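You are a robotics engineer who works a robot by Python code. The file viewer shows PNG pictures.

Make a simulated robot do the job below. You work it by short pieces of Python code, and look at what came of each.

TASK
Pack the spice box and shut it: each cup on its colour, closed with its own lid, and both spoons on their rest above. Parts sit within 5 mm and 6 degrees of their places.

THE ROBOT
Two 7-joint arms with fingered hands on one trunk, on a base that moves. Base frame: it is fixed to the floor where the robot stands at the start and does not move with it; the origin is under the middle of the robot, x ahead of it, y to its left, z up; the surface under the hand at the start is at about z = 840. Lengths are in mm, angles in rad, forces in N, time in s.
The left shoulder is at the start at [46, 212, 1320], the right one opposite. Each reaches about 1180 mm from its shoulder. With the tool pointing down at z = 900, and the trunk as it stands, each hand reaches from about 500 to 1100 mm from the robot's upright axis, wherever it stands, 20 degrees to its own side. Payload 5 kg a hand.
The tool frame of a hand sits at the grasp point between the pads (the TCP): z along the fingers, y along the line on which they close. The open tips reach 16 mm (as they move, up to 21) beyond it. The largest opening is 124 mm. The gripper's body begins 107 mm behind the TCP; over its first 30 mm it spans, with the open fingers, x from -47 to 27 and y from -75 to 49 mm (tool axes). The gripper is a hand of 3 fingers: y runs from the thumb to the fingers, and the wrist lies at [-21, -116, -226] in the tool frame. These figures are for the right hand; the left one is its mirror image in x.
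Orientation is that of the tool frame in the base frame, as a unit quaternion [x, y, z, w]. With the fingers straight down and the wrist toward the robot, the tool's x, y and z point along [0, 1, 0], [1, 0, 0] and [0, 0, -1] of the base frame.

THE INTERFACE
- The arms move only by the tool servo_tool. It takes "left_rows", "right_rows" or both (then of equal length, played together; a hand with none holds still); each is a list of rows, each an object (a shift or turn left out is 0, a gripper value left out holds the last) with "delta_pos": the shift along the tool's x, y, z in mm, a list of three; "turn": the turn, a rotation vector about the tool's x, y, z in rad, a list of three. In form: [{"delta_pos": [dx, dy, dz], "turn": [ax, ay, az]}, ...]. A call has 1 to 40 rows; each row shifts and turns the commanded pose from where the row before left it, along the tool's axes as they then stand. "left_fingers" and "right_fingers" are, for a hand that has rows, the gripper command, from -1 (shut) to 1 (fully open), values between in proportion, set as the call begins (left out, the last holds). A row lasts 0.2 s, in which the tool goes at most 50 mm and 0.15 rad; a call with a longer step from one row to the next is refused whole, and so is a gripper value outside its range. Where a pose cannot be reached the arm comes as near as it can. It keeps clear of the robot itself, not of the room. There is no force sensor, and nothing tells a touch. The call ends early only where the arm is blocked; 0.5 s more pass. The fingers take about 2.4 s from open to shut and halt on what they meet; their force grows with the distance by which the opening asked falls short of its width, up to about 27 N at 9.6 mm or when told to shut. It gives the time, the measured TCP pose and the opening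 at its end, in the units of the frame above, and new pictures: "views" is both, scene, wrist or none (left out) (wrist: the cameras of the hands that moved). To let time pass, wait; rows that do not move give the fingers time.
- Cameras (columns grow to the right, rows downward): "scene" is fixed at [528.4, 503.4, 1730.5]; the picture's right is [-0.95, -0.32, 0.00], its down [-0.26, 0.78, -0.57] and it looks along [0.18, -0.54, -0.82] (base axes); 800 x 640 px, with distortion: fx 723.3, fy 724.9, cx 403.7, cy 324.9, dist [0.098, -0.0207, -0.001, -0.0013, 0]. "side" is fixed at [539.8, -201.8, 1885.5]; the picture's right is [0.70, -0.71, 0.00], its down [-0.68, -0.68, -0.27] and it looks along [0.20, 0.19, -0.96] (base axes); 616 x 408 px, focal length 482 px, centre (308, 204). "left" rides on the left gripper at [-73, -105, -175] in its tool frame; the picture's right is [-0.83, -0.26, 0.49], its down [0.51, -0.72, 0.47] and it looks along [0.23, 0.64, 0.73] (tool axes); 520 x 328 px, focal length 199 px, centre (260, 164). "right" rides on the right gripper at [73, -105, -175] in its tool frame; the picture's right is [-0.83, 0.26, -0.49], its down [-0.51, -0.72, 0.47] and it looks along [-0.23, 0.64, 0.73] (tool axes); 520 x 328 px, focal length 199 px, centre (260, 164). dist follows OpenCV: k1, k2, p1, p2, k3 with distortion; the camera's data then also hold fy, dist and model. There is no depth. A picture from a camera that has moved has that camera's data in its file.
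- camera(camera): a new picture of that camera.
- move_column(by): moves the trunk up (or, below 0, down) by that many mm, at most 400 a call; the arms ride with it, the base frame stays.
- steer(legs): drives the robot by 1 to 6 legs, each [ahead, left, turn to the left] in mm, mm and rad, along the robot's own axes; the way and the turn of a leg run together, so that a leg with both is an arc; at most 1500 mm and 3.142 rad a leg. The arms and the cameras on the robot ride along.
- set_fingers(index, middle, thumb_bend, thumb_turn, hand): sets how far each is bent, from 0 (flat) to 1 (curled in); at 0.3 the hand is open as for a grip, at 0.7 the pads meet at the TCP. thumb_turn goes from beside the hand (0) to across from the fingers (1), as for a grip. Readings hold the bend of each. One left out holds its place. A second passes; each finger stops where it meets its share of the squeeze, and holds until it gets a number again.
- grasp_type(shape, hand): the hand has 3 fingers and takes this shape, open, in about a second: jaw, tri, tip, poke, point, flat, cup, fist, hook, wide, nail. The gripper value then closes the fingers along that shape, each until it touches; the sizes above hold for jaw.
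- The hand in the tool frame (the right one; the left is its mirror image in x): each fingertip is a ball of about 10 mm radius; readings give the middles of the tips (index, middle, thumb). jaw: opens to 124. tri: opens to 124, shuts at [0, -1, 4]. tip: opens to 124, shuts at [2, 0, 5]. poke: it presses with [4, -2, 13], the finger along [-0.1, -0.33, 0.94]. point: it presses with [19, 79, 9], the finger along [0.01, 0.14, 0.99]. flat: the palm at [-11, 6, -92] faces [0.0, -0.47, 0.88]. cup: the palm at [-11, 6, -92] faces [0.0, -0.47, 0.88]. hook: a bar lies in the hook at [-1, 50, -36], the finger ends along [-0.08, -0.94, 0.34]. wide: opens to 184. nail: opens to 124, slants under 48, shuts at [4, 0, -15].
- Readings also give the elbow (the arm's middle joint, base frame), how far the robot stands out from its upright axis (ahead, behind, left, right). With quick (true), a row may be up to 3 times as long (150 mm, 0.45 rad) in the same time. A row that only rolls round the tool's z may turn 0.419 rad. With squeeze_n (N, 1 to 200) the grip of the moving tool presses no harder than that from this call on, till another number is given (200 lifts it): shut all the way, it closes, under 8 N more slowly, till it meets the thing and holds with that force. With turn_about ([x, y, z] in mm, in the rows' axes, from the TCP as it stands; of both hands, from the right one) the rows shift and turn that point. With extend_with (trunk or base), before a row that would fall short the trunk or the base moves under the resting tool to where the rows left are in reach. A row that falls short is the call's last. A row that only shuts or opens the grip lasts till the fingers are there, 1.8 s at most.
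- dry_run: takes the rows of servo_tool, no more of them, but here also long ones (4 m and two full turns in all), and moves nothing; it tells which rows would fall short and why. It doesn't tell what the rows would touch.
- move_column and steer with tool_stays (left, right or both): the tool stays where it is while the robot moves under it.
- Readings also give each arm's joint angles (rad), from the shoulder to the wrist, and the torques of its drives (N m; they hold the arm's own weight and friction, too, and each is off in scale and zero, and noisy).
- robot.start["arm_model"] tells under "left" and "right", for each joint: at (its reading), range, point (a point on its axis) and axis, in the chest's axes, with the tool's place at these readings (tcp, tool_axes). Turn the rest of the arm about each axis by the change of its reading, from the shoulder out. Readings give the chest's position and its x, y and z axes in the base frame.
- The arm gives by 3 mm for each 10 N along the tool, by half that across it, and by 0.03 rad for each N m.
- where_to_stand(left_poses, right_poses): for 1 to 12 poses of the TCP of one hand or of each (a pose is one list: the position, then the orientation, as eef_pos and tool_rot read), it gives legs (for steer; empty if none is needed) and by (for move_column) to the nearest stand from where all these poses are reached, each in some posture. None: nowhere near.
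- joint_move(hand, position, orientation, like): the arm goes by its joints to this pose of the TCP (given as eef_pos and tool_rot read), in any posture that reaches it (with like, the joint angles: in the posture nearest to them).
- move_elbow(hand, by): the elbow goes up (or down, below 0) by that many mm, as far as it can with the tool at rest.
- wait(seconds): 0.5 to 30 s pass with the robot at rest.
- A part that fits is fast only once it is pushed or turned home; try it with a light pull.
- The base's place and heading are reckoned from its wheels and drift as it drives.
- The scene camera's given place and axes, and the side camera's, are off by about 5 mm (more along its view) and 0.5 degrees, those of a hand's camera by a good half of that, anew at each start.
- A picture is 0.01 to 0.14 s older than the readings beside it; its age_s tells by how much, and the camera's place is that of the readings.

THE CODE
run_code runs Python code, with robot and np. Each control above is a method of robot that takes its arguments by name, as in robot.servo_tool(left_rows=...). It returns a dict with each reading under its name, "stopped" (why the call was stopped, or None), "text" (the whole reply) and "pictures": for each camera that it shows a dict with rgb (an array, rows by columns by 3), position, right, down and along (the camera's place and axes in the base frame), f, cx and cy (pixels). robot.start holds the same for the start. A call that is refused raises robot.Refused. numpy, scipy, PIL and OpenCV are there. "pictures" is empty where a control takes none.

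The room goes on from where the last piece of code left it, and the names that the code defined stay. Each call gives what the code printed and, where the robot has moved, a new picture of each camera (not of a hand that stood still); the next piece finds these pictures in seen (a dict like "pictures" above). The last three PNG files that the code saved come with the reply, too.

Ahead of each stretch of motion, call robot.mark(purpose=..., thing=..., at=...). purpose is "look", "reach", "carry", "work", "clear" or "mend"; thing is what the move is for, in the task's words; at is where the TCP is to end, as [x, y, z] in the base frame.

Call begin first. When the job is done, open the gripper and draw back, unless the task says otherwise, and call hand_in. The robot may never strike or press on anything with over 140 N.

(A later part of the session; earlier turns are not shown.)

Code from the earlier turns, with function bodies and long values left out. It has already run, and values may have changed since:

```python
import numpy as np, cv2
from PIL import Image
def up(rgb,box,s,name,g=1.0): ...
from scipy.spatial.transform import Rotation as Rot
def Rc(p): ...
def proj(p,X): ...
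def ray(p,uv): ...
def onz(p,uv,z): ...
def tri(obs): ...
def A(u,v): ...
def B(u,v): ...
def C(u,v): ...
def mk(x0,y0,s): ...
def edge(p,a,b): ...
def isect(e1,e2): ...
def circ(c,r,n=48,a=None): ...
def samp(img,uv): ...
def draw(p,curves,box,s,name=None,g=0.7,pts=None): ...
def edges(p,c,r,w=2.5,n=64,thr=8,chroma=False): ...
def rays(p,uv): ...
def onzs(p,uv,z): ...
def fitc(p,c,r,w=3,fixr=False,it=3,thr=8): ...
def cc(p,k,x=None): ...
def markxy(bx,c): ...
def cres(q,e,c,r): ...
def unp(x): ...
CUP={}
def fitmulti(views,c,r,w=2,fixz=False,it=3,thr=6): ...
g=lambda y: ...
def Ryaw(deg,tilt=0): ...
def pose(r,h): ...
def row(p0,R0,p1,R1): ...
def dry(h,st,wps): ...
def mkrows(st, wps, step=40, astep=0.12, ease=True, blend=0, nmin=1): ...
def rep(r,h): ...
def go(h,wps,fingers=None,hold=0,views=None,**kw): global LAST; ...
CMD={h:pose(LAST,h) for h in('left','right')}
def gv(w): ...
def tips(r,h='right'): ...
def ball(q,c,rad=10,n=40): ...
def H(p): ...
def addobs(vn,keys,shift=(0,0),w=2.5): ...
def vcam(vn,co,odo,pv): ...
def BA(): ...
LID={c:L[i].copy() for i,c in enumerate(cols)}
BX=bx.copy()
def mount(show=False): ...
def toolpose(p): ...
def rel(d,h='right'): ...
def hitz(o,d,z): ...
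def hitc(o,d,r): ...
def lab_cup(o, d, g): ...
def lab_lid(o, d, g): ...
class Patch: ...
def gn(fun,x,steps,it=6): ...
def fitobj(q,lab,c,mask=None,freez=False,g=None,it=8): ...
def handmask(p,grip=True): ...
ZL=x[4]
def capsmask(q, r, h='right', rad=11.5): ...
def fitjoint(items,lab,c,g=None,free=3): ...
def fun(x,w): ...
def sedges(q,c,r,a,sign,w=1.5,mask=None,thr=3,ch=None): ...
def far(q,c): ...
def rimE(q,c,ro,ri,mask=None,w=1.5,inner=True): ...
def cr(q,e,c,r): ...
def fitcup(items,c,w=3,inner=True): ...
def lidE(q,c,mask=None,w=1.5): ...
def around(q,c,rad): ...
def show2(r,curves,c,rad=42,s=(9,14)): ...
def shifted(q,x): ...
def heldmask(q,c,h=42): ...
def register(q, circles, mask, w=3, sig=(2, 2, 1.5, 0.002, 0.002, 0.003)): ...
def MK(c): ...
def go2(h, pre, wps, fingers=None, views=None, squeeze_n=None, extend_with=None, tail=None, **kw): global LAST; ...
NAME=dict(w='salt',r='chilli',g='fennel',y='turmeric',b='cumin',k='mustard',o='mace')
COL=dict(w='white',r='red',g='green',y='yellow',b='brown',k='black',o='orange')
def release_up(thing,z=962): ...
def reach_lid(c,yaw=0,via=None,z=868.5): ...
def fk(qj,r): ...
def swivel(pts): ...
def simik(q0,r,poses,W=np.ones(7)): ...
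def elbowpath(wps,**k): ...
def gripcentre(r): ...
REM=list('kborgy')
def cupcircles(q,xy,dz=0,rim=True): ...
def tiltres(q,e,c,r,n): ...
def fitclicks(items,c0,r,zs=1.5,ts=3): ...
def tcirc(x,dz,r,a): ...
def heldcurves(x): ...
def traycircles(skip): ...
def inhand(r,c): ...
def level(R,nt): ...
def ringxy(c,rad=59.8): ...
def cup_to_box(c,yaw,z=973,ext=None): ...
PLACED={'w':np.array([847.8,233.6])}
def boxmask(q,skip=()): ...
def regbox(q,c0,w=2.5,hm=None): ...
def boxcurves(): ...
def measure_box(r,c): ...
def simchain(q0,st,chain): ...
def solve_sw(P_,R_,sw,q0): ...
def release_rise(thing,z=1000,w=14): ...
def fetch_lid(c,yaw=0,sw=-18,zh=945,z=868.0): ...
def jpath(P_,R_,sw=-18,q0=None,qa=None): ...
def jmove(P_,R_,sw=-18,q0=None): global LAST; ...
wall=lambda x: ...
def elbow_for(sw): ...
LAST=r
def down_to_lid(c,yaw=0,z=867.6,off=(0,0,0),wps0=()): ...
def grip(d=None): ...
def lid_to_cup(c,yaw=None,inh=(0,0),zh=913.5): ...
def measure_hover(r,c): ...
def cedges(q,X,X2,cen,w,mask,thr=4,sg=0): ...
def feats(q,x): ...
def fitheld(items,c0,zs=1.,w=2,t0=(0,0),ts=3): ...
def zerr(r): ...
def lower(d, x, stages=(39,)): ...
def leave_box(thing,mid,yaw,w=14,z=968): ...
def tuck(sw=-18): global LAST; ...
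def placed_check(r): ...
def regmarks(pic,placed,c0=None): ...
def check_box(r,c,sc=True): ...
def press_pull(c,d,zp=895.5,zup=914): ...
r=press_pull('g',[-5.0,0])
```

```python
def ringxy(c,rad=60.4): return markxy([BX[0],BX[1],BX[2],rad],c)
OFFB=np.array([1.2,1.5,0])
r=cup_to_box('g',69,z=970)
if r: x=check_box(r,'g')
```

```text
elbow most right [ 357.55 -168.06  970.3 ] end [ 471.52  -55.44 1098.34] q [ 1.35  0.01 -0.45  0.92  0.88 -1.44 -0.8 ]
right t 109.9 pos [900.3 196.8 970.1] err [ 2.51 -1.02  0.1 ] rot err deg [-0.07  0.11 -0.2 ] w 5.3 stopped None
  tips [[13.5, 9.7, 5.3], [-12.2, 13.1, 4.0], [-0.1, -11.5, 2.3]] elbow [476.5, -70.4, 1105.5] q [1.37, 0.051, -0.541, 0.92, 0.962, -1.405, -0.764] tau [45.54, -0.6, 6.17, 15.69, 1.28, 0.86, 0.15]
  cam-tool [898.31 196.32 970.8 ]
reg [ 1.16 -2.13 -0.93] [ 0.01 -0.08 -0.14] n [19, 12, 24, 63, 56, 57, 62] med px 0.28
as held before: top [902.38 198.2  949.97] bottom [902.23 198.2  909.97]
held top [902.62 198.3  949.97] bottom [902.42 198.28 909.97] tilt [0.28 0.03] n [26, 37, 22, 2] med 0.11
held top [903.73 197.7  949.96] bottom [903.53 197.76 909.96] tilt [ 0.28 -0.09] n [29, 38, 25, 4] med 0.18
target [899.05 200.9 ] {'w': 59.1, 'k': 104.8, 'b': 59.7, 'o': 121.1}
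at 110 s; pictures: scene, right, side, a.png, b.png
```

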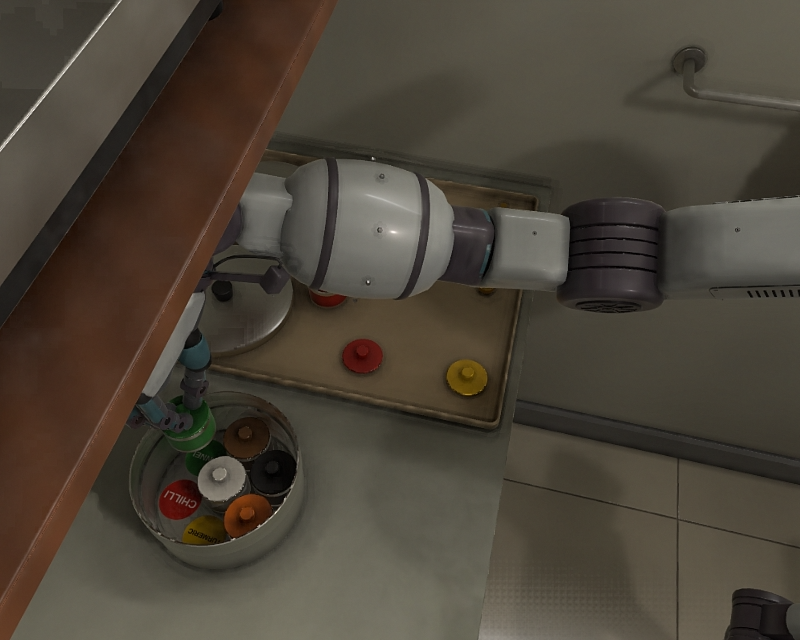

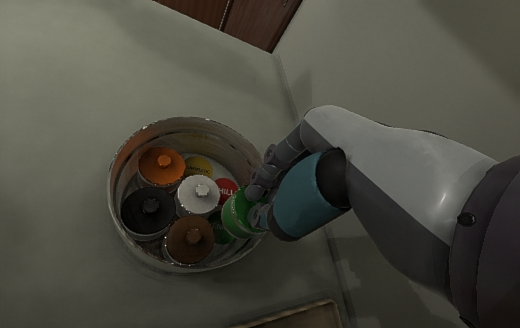

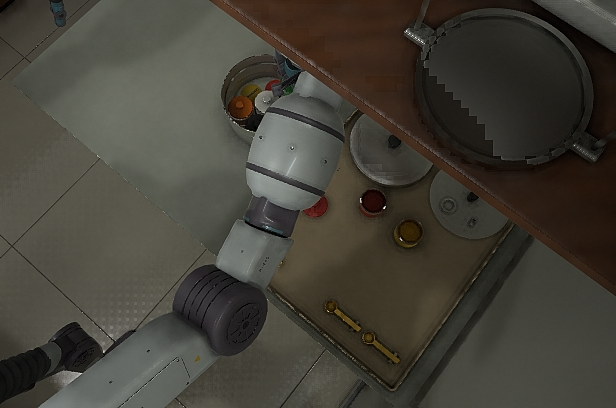

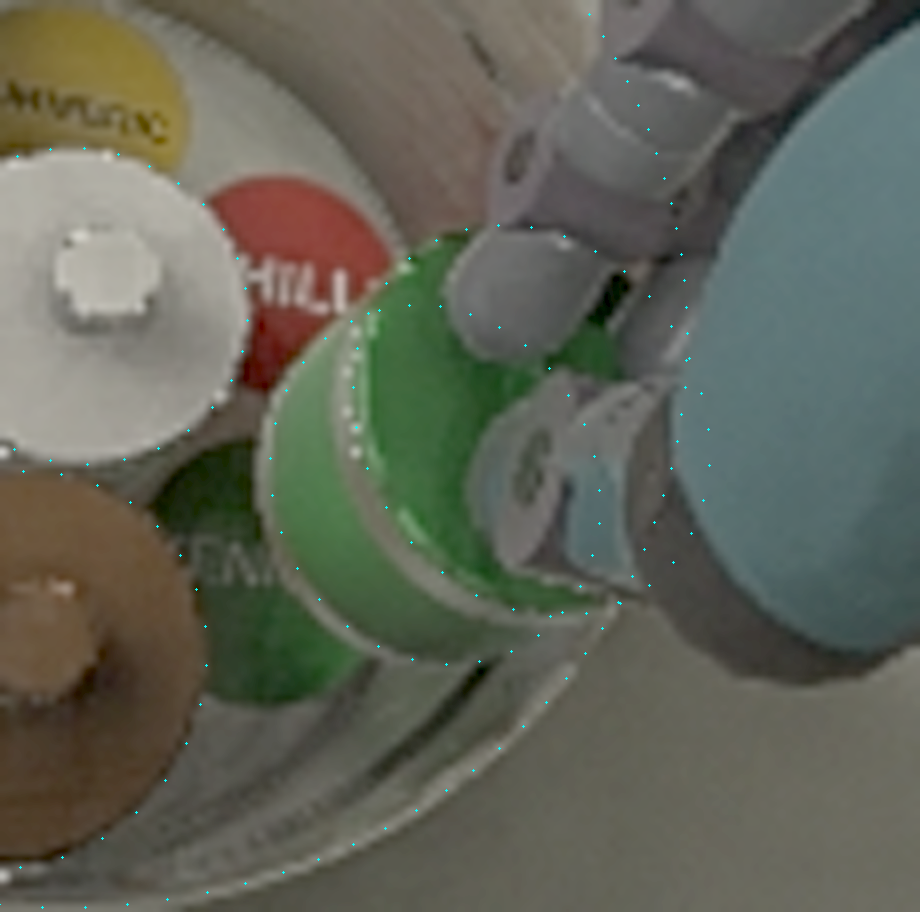

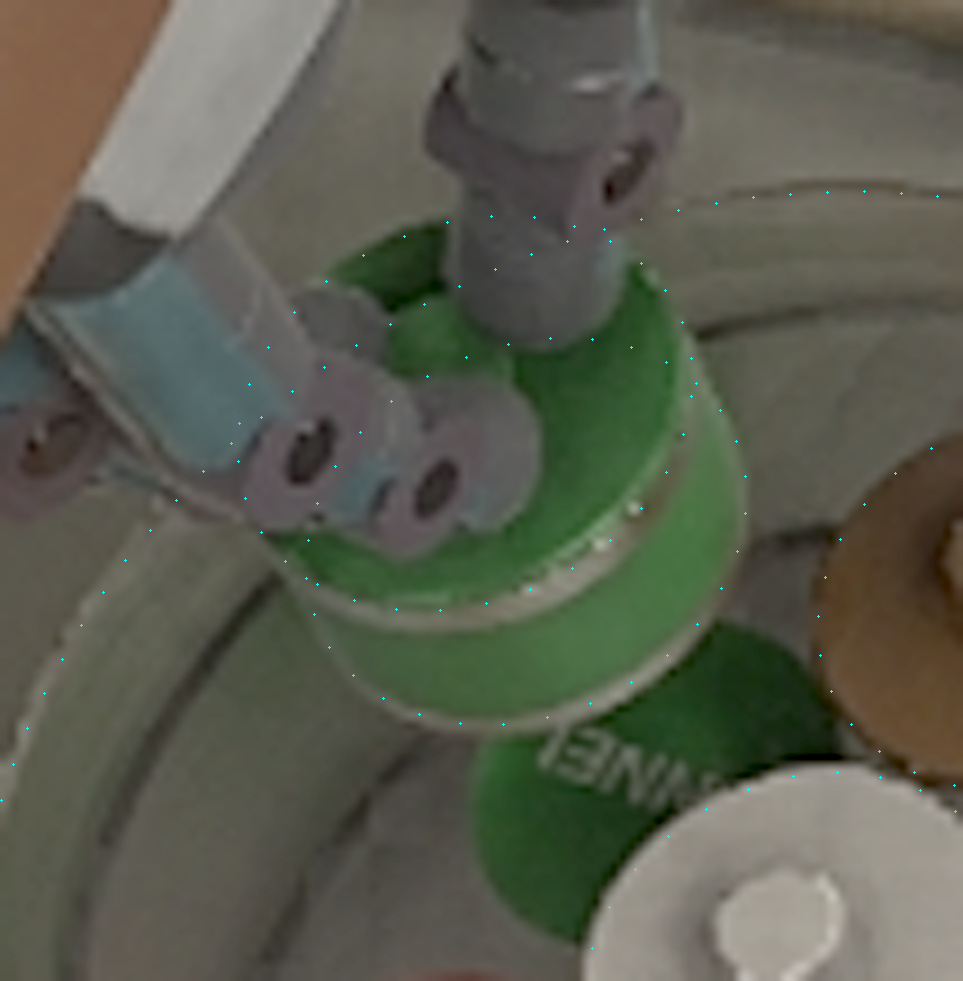

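```python
r=lower([-3.6,2.8],x,stages=(59,39))
x=check_box(r,'g')
```

```text
right t 111.1 pos [894.5 200.  958.7] err [ 0.31 -0.62  0.79] rot err deg [-0.2   0.02 -0.2 ] w 5.3 stopped None
  tips [[13.5, 9.7, 5.3], [-12.2, 13.1, 4.0], [-0.1, -11.5, 2.3]] elbow [472.2, -71.8, 1097.9] q [1.349, 0.054, -0.545, 0.939, 0.955, -1.396, -0.761] tau [45.71, -0.13, 5.55, 15.71, 1.26, 0.77, 0.31]
  cam-tool [892.3  200.36 959.99]
  ez 1.0
right t 112.3 pos [893.6 197.4 939.7] err [-0.59 -3.22  1.79] rot err deg [-0.09  0.   -0.32] w 5.3 stopped None
  tips [[13.5, 9.7, 5.3], [-12.2, 13.1, 4.0], [-0.1, -11.5, 2.3]] elbow [468.4, -73.7, 1088.1] q [1.332, 0.054, -0.546, 0.925, 0.951, -1.374, -0.778] tau [45.85, -0.49, 6.11, 15.27, 1.49, 0.85, 0.07]
  cam-tool [891.2  196.99 940.56]
  ez 1.8
right t 113.8 pos [893.3 197.1 903.5] err [-0.89 -3.52  1.39] rot err deg [-0.2   0.02 -0.2 ] w 5.2 stopped None
  tips [[13.5, 9.7, 5.3], [-12.2, 13.1, 4.0], [0.0, -12.2, 2.5]] elbow [464.8, -66.8, 1078.1] q [1.309, 0.044, -0.548, 0.88, 0.948, -1.328, -0.82] tau [44.68, -0.08, 5.49, 16.43, 1.24, 0.86, 0.24]
  cam-tool [892.45 197.56 903.64]
  ez 1.0
reg [ 1.86 -1.84 -1.  ] [-0.05 -0.03 -0.07] n [10, 0, 14, 48, 53, 33, 58] med px 0.47
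as held before: top [896.95 199.66 882.59] bottom [896.73 199.6  842.59]
held top [896.91 199.95 882.58] bottom [896.66 199.94 842.58] tilt [0.36 0.01] n [13, 12, 21, 2] med 0.25
held top [898.12 199.34 882.58] bottom [898.01 199.25 842.58] tilt [0.16 0.13] n [29, 23, 29, 3] med 0.27
target [899.05 200.9 ] {'w': 59.1, 'k': 104.8, 'b': 59.7, 'o': 121.1}
at 114 s; pictures: scene, right, side, a.png, b.png
```

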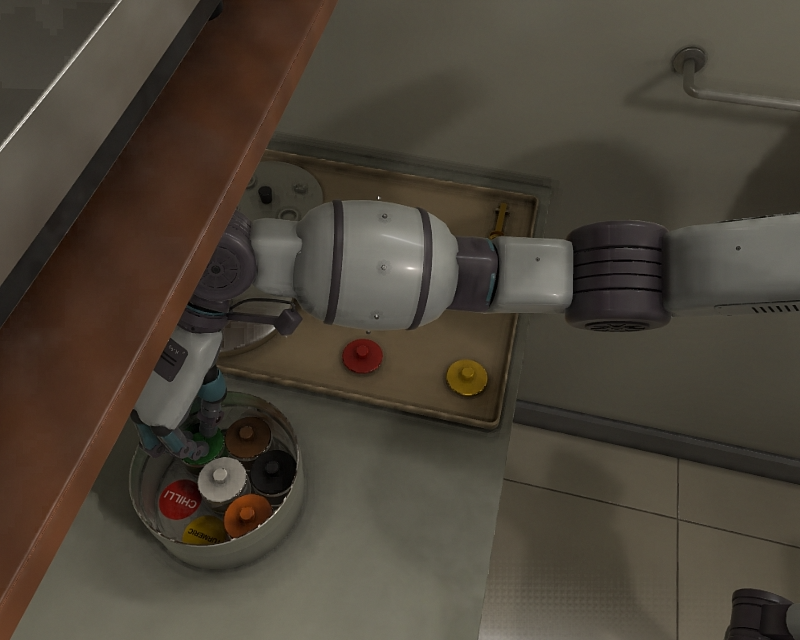

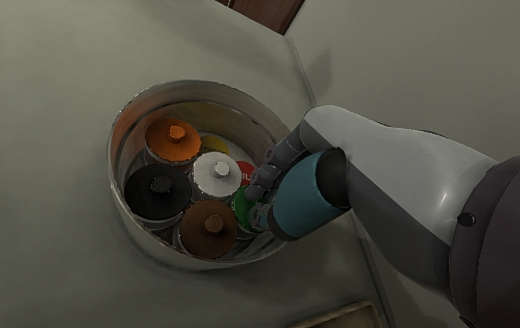

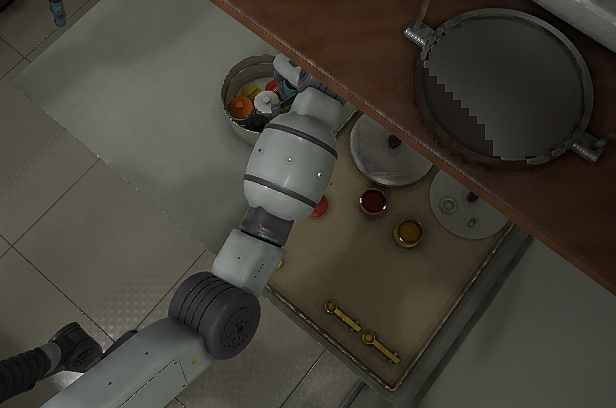

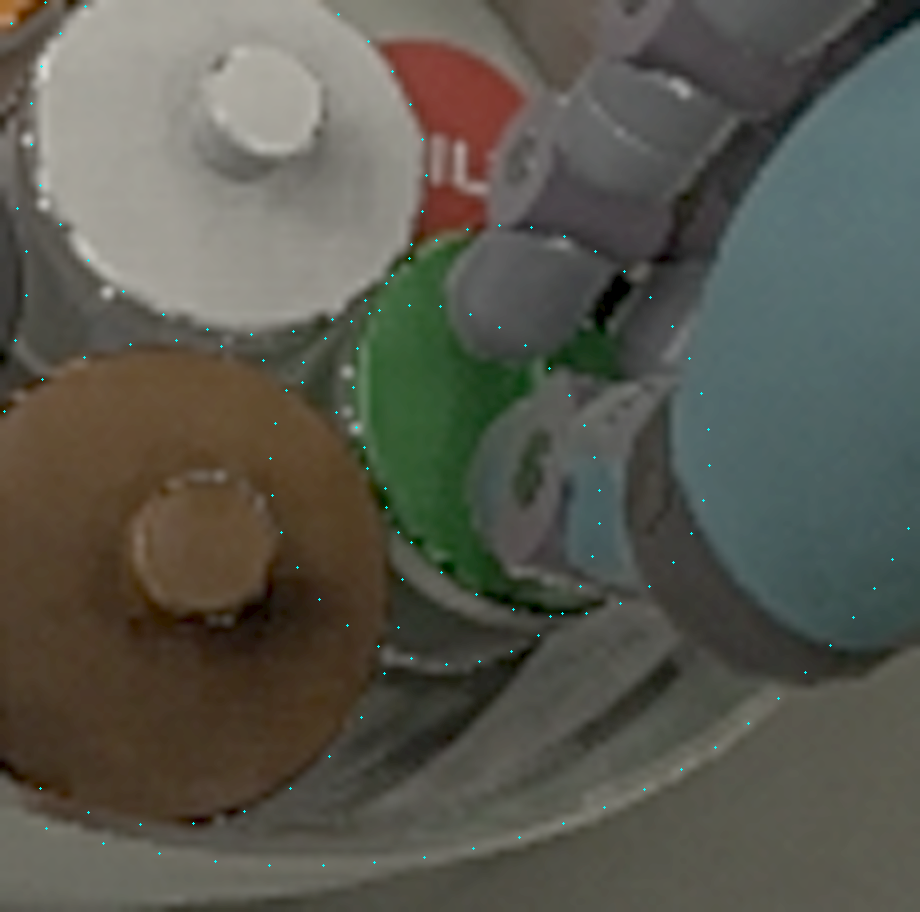

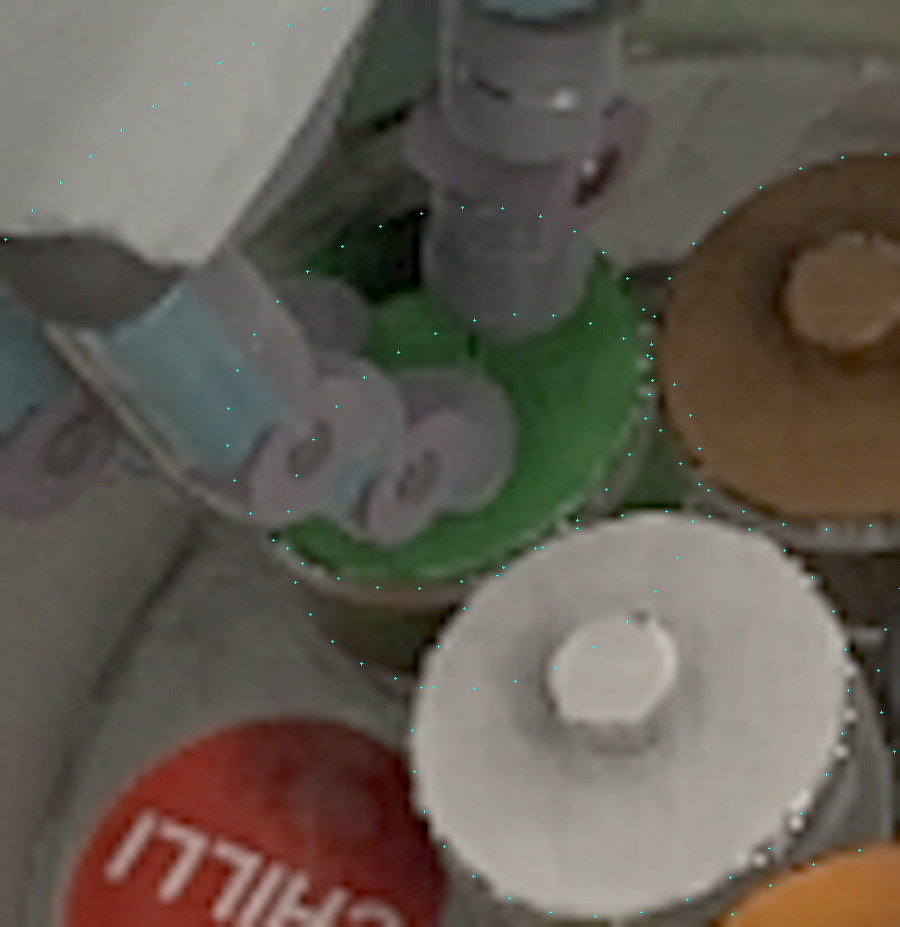

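```python
PLACED['g']=np.array([897.8,199.6]);REM.remove('g')
p,R=CMD['right']
for yl in (0,-25):
  simchain(LAST['right_joint angles'],CMD['right'],[('lid r',[([p[0],p[1],980],R),([761,-9,950],Ryaw(yl)),([761,-9,868],Ryaw(yl))]),('cup r',[([850,-99,915],Ryaw(yl))])])
for yw in(-60,-64,-68,-72,-76):
    xy=ringxy('r')
    print(yw,dry('right',CMD['right'],[([p[0],p[1],980],R),([761,-9,950],Ryaw(0)),([850,-99,915],Ryaw(-20)),([850,-99,970],Ryaw(-20)),([868,26,1010],Ryaw(-40)),([*xy,1010],Ryaw(yw)),([*xy,970],Ryaw(yw)),([*xy,935],Ryaw(yw)),([*xy,900],Ryaw(yw))])['text'].split('\n')[0][:300])
print(robot.where_to_stand(right_poses=[[*ringxy('r'),z,*Rot.from_matrix(Ryaw(-74)).as_quat()] for z in(1010,900)]+[[1021,-246,855,*Rot.from_matrix(Ryaw(-10)).as_quat()]])['text'])
```

```text
lid r elbow right [ 306.61 -216.31  946.83] swivel -30 q [ 0.79  0.35 -0.42  1.76  0.24 -1.45  0.46]
  cup r elbow right [ 338.09 -238.79  981.45] swivel -31 q [ 0.96  0.4  -0.35  1.53  0.37 -1.39  0.31]
  lid r elbow right [ 289.03 -175.8   921.65] swivel -26 q [ 0.8   0.27 -0.45  1.74 -0.05 -1.63  0.83]
  cup r elbow right [ 347.95 -202.89  973.67] swivel -28 q [ 0.97  0.32 -0.37  1.53  0.07 -1.55  0.71]
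-60 every row is in reach
-64 every row is in reach
-68 every row is in reach
-72 every row is in reach
-76 right hand would fall short: row 8, 9 (row 8: joint 2 at its end (1 is at the shoulder); short by 7.0 mm and 0.0 rad; the last pose is in reach with the trunk moved by -50.0 mm; with extend_with the robot looks for a place from which the rows are in reach)
legs: [[150.0, 75.0, 0.0]]
by: -100.0
at 114 s; pictures: scene, side
```

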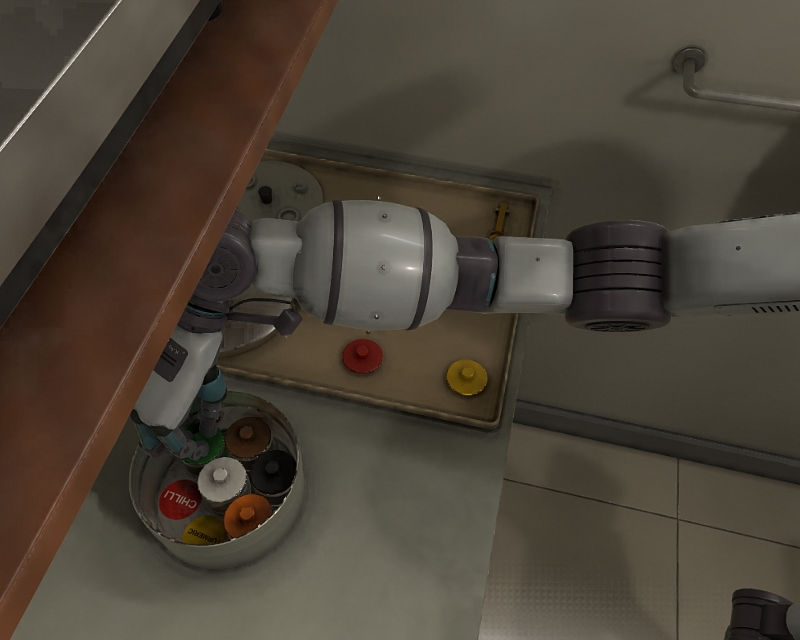

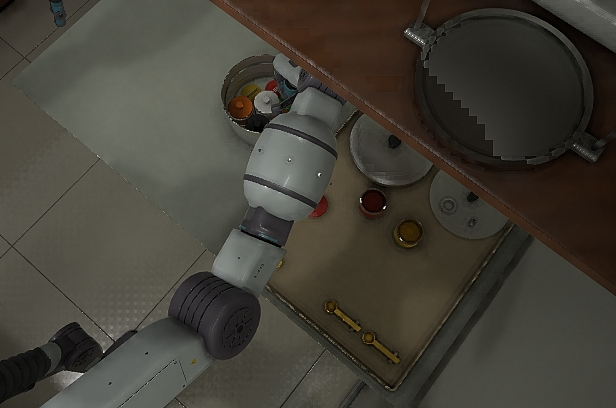

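```python
def down_only(c,yaw,z=866.5,off=(0,0,0)):
    Rg=Ryaw(yaw);t=np.r_[LID[c],z]+Rg@np.array([0,.3,0])+off
    robot.mark(purpose='reach',thing=COL[c]+' lid',at=t.tolist())
    r=go2('right',0,[([t[0],t[1],884],Rg)],step=20,ease=False,fingers=gv(22),tail=[([(t,Rg)],dict(step=6,ease=False))],views='both')
    show2(r,[circ(np.r_[LID[c],ZL],28.9,40)],np.r_[LID[c],ZL+15],rad=38)
    return r
r=leave_box('fennel cup',[763.5,-7.8,945],-5)
if r and not r['stopped']:
    RL=r;e=CMD['right'][0]-(toolpose(r['pictures']['right'])[0]+r['right_eef_pos'])/2;print('cmd-true',e)
    r=down_only('r',-5,off=np.r_[e[:2],0]);placed_check(r)
```

```text
elbow most right [ 312.79 -206.82  947.46] end [ 312.79 -206.82  947.46] q [ 0.87  0.33 -0.41  1.83  0.21 -1.62  0.53]
right t 119.1 pos [760.4  -9.1 946.7] err [-3.1 -1.3  1.7] rot err deg [-0.17 -0.15 -0.27] w 14.5 stopped None
  tips [[12.3, 16.2, 5.4], [-13.1, 16.9, 4.6], [0.8, -17.2, 3.6]] elbow [315.5, -230.5, 959.9] q [0.899, 0.391, -0.468, 1.838, 0.264, -1.616, 0.597] tau [32.42, 6.97, 8.76, 11.95, -0.56, 1.34, 0.17]
  cam-tool [760.07  -8.84 948.04]
cmd-true [ 3.26  1.17 -2.37]
right t 120.9 pos [762.4 -10.6 868.3] err [-1.81 -2.9   1.8 ] rot err deg [-0.08 -0.08 -0.27] w 22.1 stopped None
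  tips [[12.0, 19.8, 4.2], [-13.2, 20.4, 5.2], [0.3, -21.5, 2.4]] elbow [288.1, -231.1, 942.5] q [0.82, 0.393, -0.496, 1.765, 0.22, -1.47, 0.613] tau [29.85, 6.65, 7.66, 13.96, -0.74, 1.08, 0.1]
  cam-tool [762.65  -9.35 868.34]
w [849.68 233.91 884.48] off mark [1.33 0.19] 4.3
k [794.21 206.43 884.48] off mark [-0.6  0.1] 3.7
b [844.67 172.88 884.48] off mark [-0.62 -0.79] 3.5
o [797.49 267.18 884.48] off mark [-0.38  0.79] 4.2
g [897.54 199.8  884.48] off mark [-1.28 -1.24] 3.6
at 121 s; pictures: scene, right, side, a.png, b.png, c.png
```

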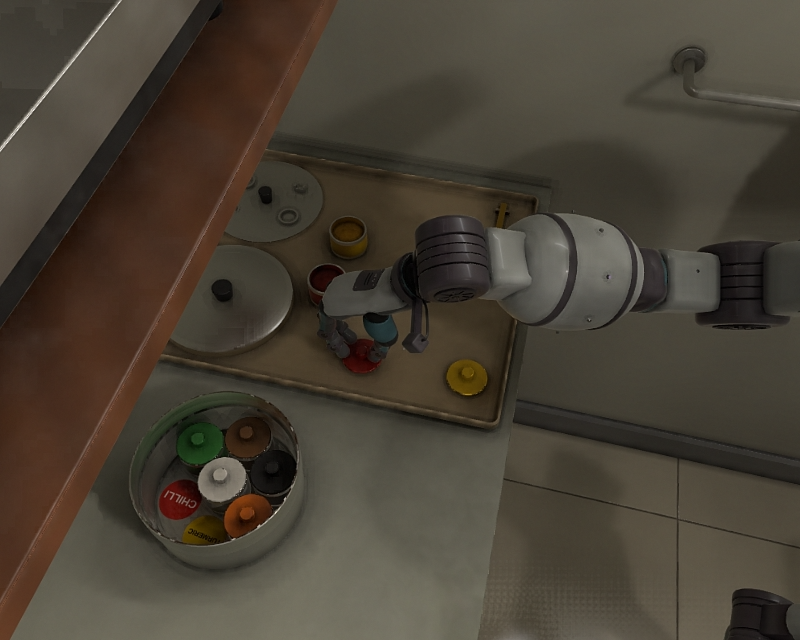

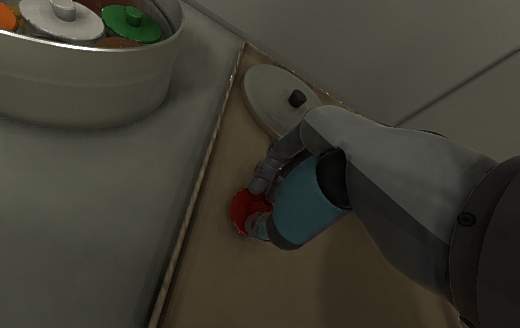

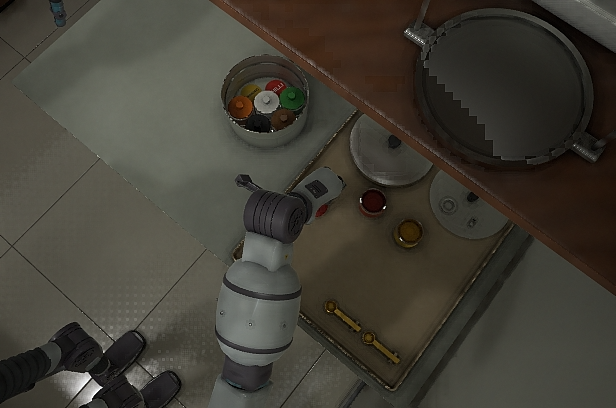

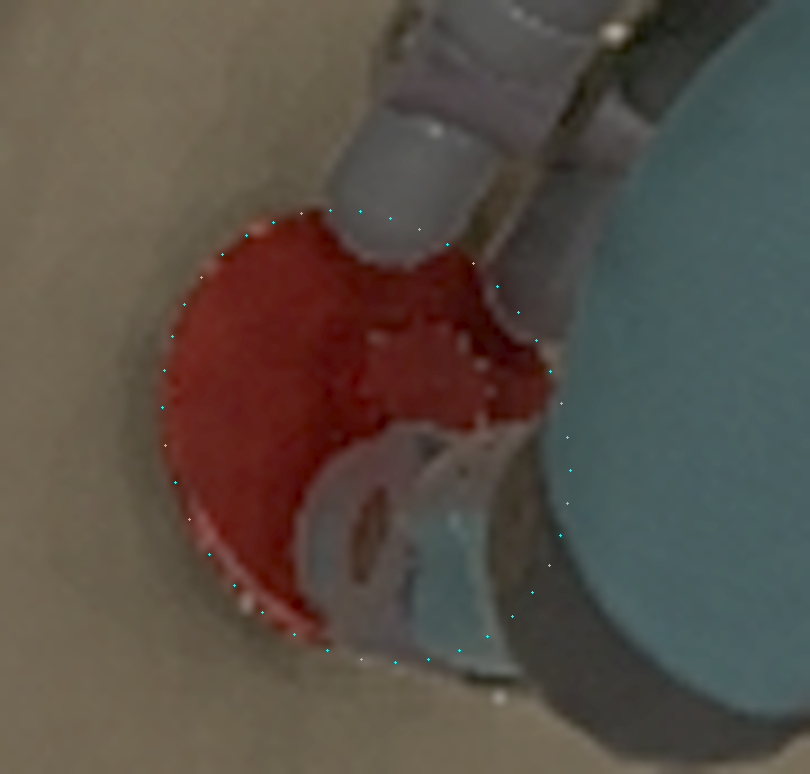

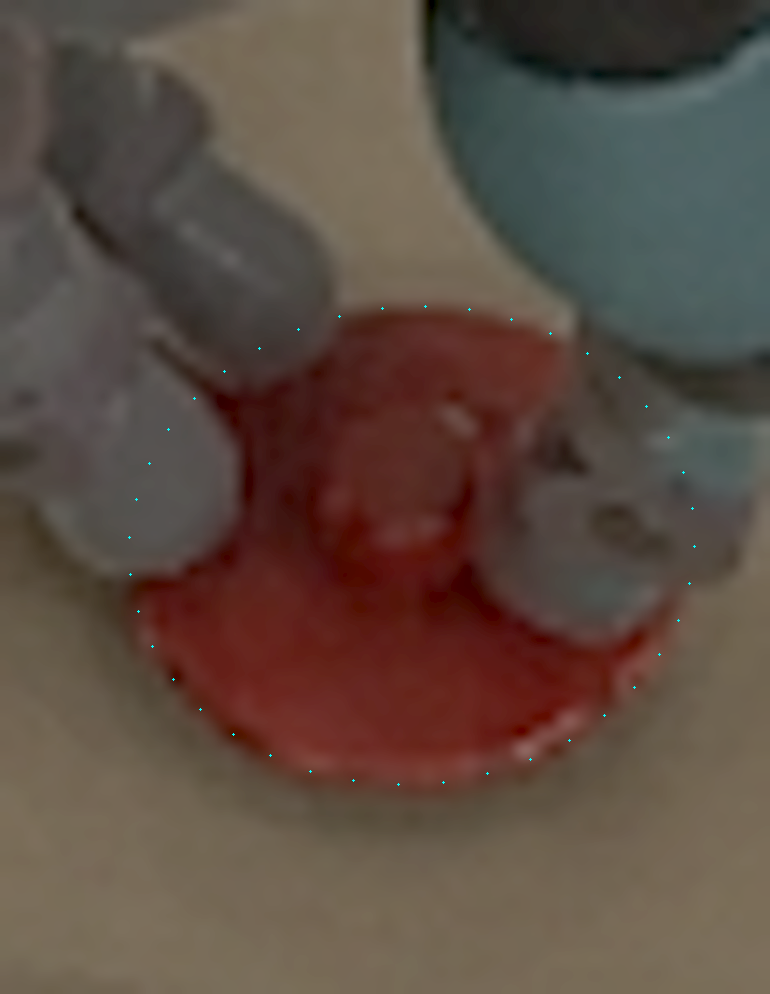

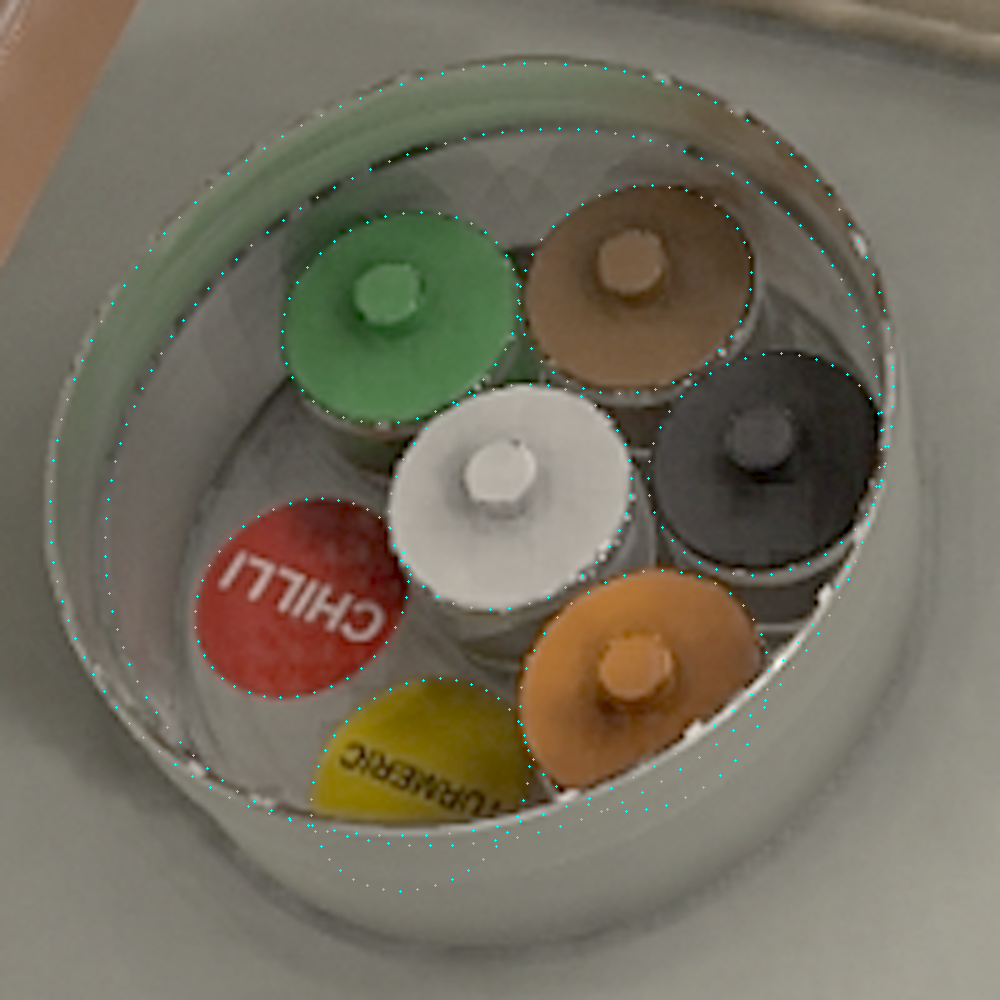

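```python
PLACED.update(w=np.array([849.3,234.0]),b=np.array([844.7,173.0]),g=np.array([897.5,199.8]))
r=grip([-1,.7,-.3]);print(gripcentre(r))
OFF=np.array([1.0,1.2,0])
if r['right_width']<10 and gripcentre(r)[1]>13.5:
    r=lid_to_cup('r',-12,inh=gripcentre(r)[0]*[1,.7]+[0,2.3]);print(gripcentre(r));d=measure_hover(r,'r')
```

```text
right t 121.9 pos [761.3  -9.6 868.7] err [-1.91 -2.6   2.5 ] rot err deg [-0.08 -0.08 -0.27] w 6.5 stopped None
  tips [[13.3, 12.3, 6.1], [-11.9, 13.3, 5.5], [-0.4, -17.1, 3.6]] elbow [288.9, -233.1, 940.6] q [0.82, 0.391, -0.497, 1.765, 0.218, -1.471, 0.614] tau [28.94, 6.88, 6.3, 13.23, -0.26, 0.84, 0.1]
(array([0.21, 0.51]), np.float64(17.617381980052603))
elbow most right [ 343.8  -242.03  988.22] end [ 341.34 -241.52  985.76] q [ 0.97  0.41 -0.42  1.55  0.27 -1.45  0.57]
right t 124.2 pos [845.9 -99.7 916.7] err [-2.02 -1.79  3.2 ] rot err deg [-0.02 -0.16 -0.02] w 6.8 stopped None
  tips [[12.3, 12.3, 5.1], [-12.8, 11.9, 3.9], [-0.2, -13.3, 3.1]] elbow [340.5, -244.5, 983.9] q [0.969, 0.412, -0.417, 1.562, 0.267, -1.454, 0.564] tau [34.86, 8.92, 7.04, 14.66, -0.56, 1.24, 0.19]
  cam-tool [845.15 -99.37 915.96]
(array([-0.1,  2.5]), np.float64(15.801817674395021))
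reg [0.52 0.26 0.35] [ 0.   -0.    0.01] n [29, 39, 0, 16] med px 0.13
tool+19 [845.73 -99.13 897.3 ] cup [849.56 -99.45 881.98]
hand (array([849.42, -99.96, 897.3 ]), [24, 2], 0.21) 
scene (array([848.96, -99.34, 897.3 ]), [34, 3], 0.16) 
joint (array([848.98, -99.79, 897.3 ]), [22, 2, 34, 3], 0.2)
suggest [0.58 0.34]
at 124 s; pictures: scene, right, side, a.png, b.png
```

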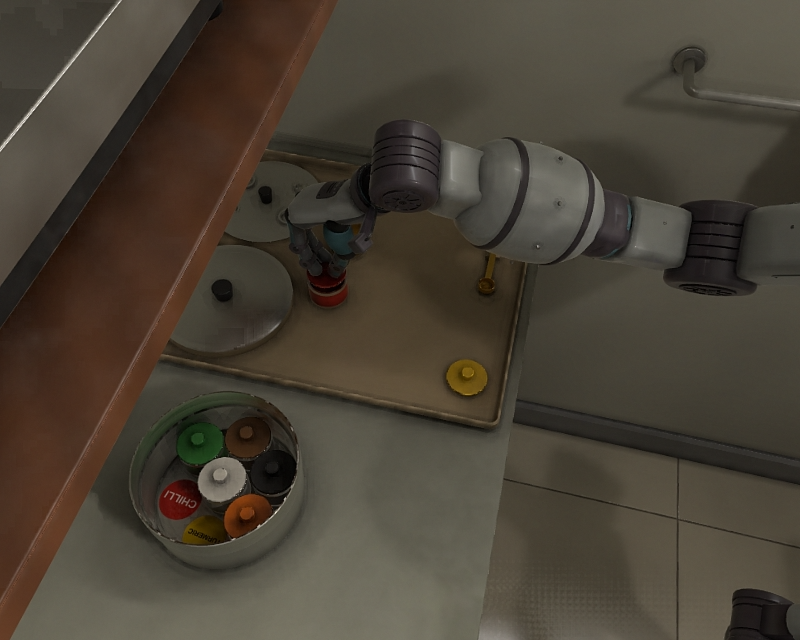

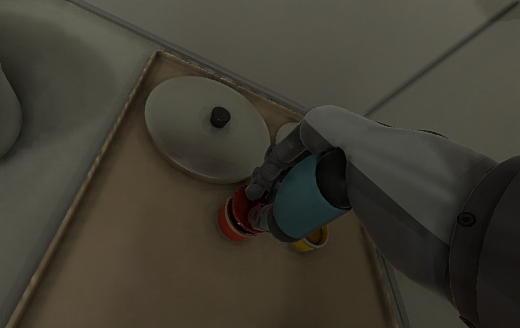

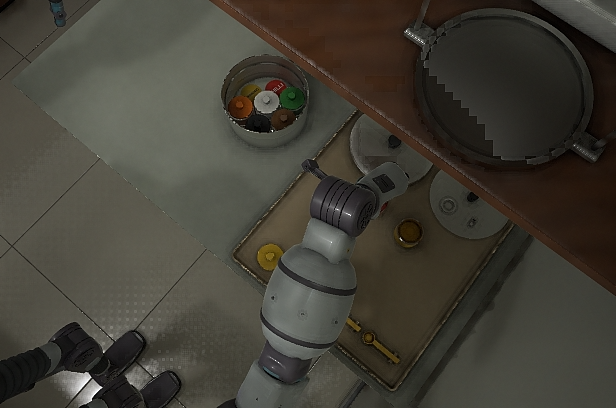

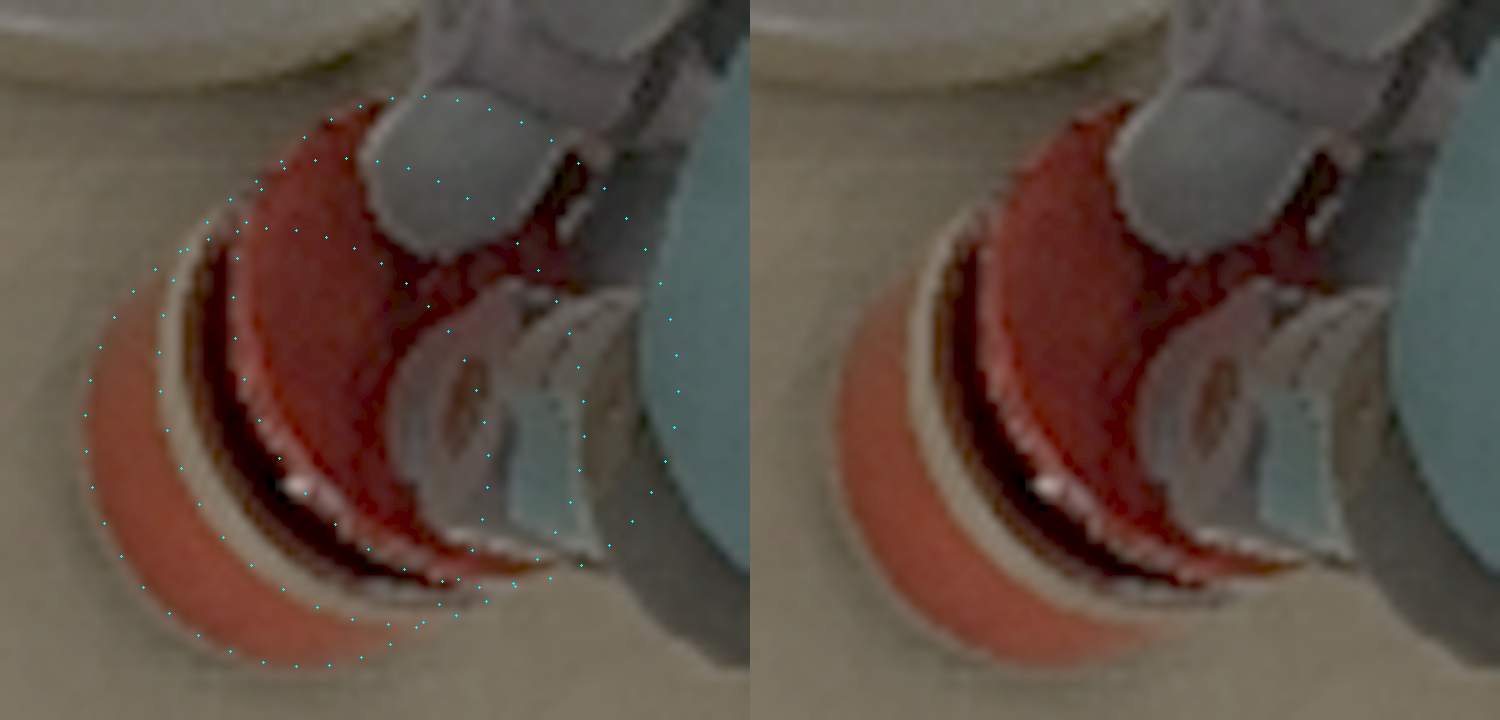

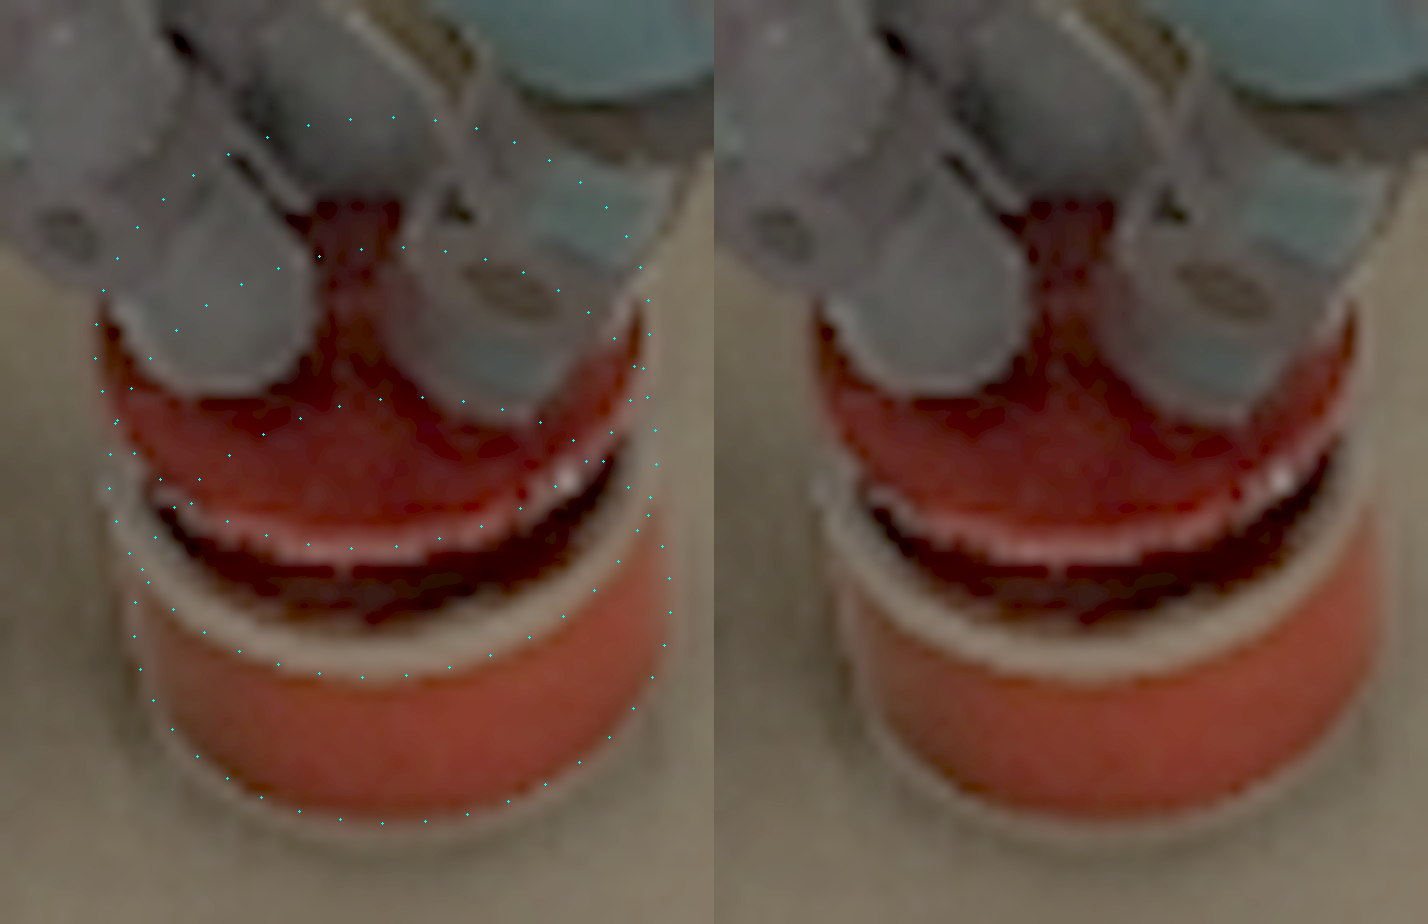

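```python
r=press_pull('r',[.3,.3],zp=893.5,zup=912)
x=inhand(r,'r')
```

```text
right t 125.8 pos [845.8 -99.4 901.9] err [-2.42 -1.79  8.4 ] rot err deg [ 0.04 -0.41  0.07] w 7.1 stopped None
  tips [[12.3, 12.3, 5.1], [-12.8, 11.9, 3.9], [-0.2, -13.3, 3.1]] elbow [336.2, -241.8, 978.2] q [0.953, 0.408, -0.415, 1.546, 0.26, -1.422, 0.564] tau [26.66, 9.25, 4.9, 6.59, -0.03, -0.21, -0.25]
  cam-tool [845.37 -99.24 903.49]
right t 126.9 pos [ 845.2 -100.3  915.7] err [-3.02 -2.69  3.7 ] rot err deg [-0.02 -0.16  0.07] w 6.5 stopped None
  tips [[12.3, 12.3, 5.1], [-12.8, 11.9, 3.9], [-1.7, -12.8, 2.7]] elbow [335.8, -243.5, 983.0] q [0.963, 0.41, -0.414, 1.562, 0.264, -1.45, 0.562] tau [36.55, 7.74, 7.51, 13.73, -0.44, 1.13, 0.12]
  cam-tool [844.38 -99.36 915.03]
held top [ 848.32 -100.05  896.24] bottom [ 848.24 -100.52  856.25] tilt [0.13 0.67] n [40, 40, 39, 3] med 0.13
held top [ 848.56 -100.63  896.13] bottom [ 848.96 -101.14  856.14] tilt [-0.58  0.74] n [30, 40, 27, 2] med 0.14
held top [ 848.89 -100.98  895.  ] bottom [ 849.06 -101.5   855.  ] tilt [-0.24  0.75] n [30, 40, 27, 2, 40, 40, 39, 3] med 0.15
middle in tool [-0.87  4.69 40.05] axis in tool [ 0.66 -0.12]
at 127 s; pictures: scene, side, c.png, a.png, b.png
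```

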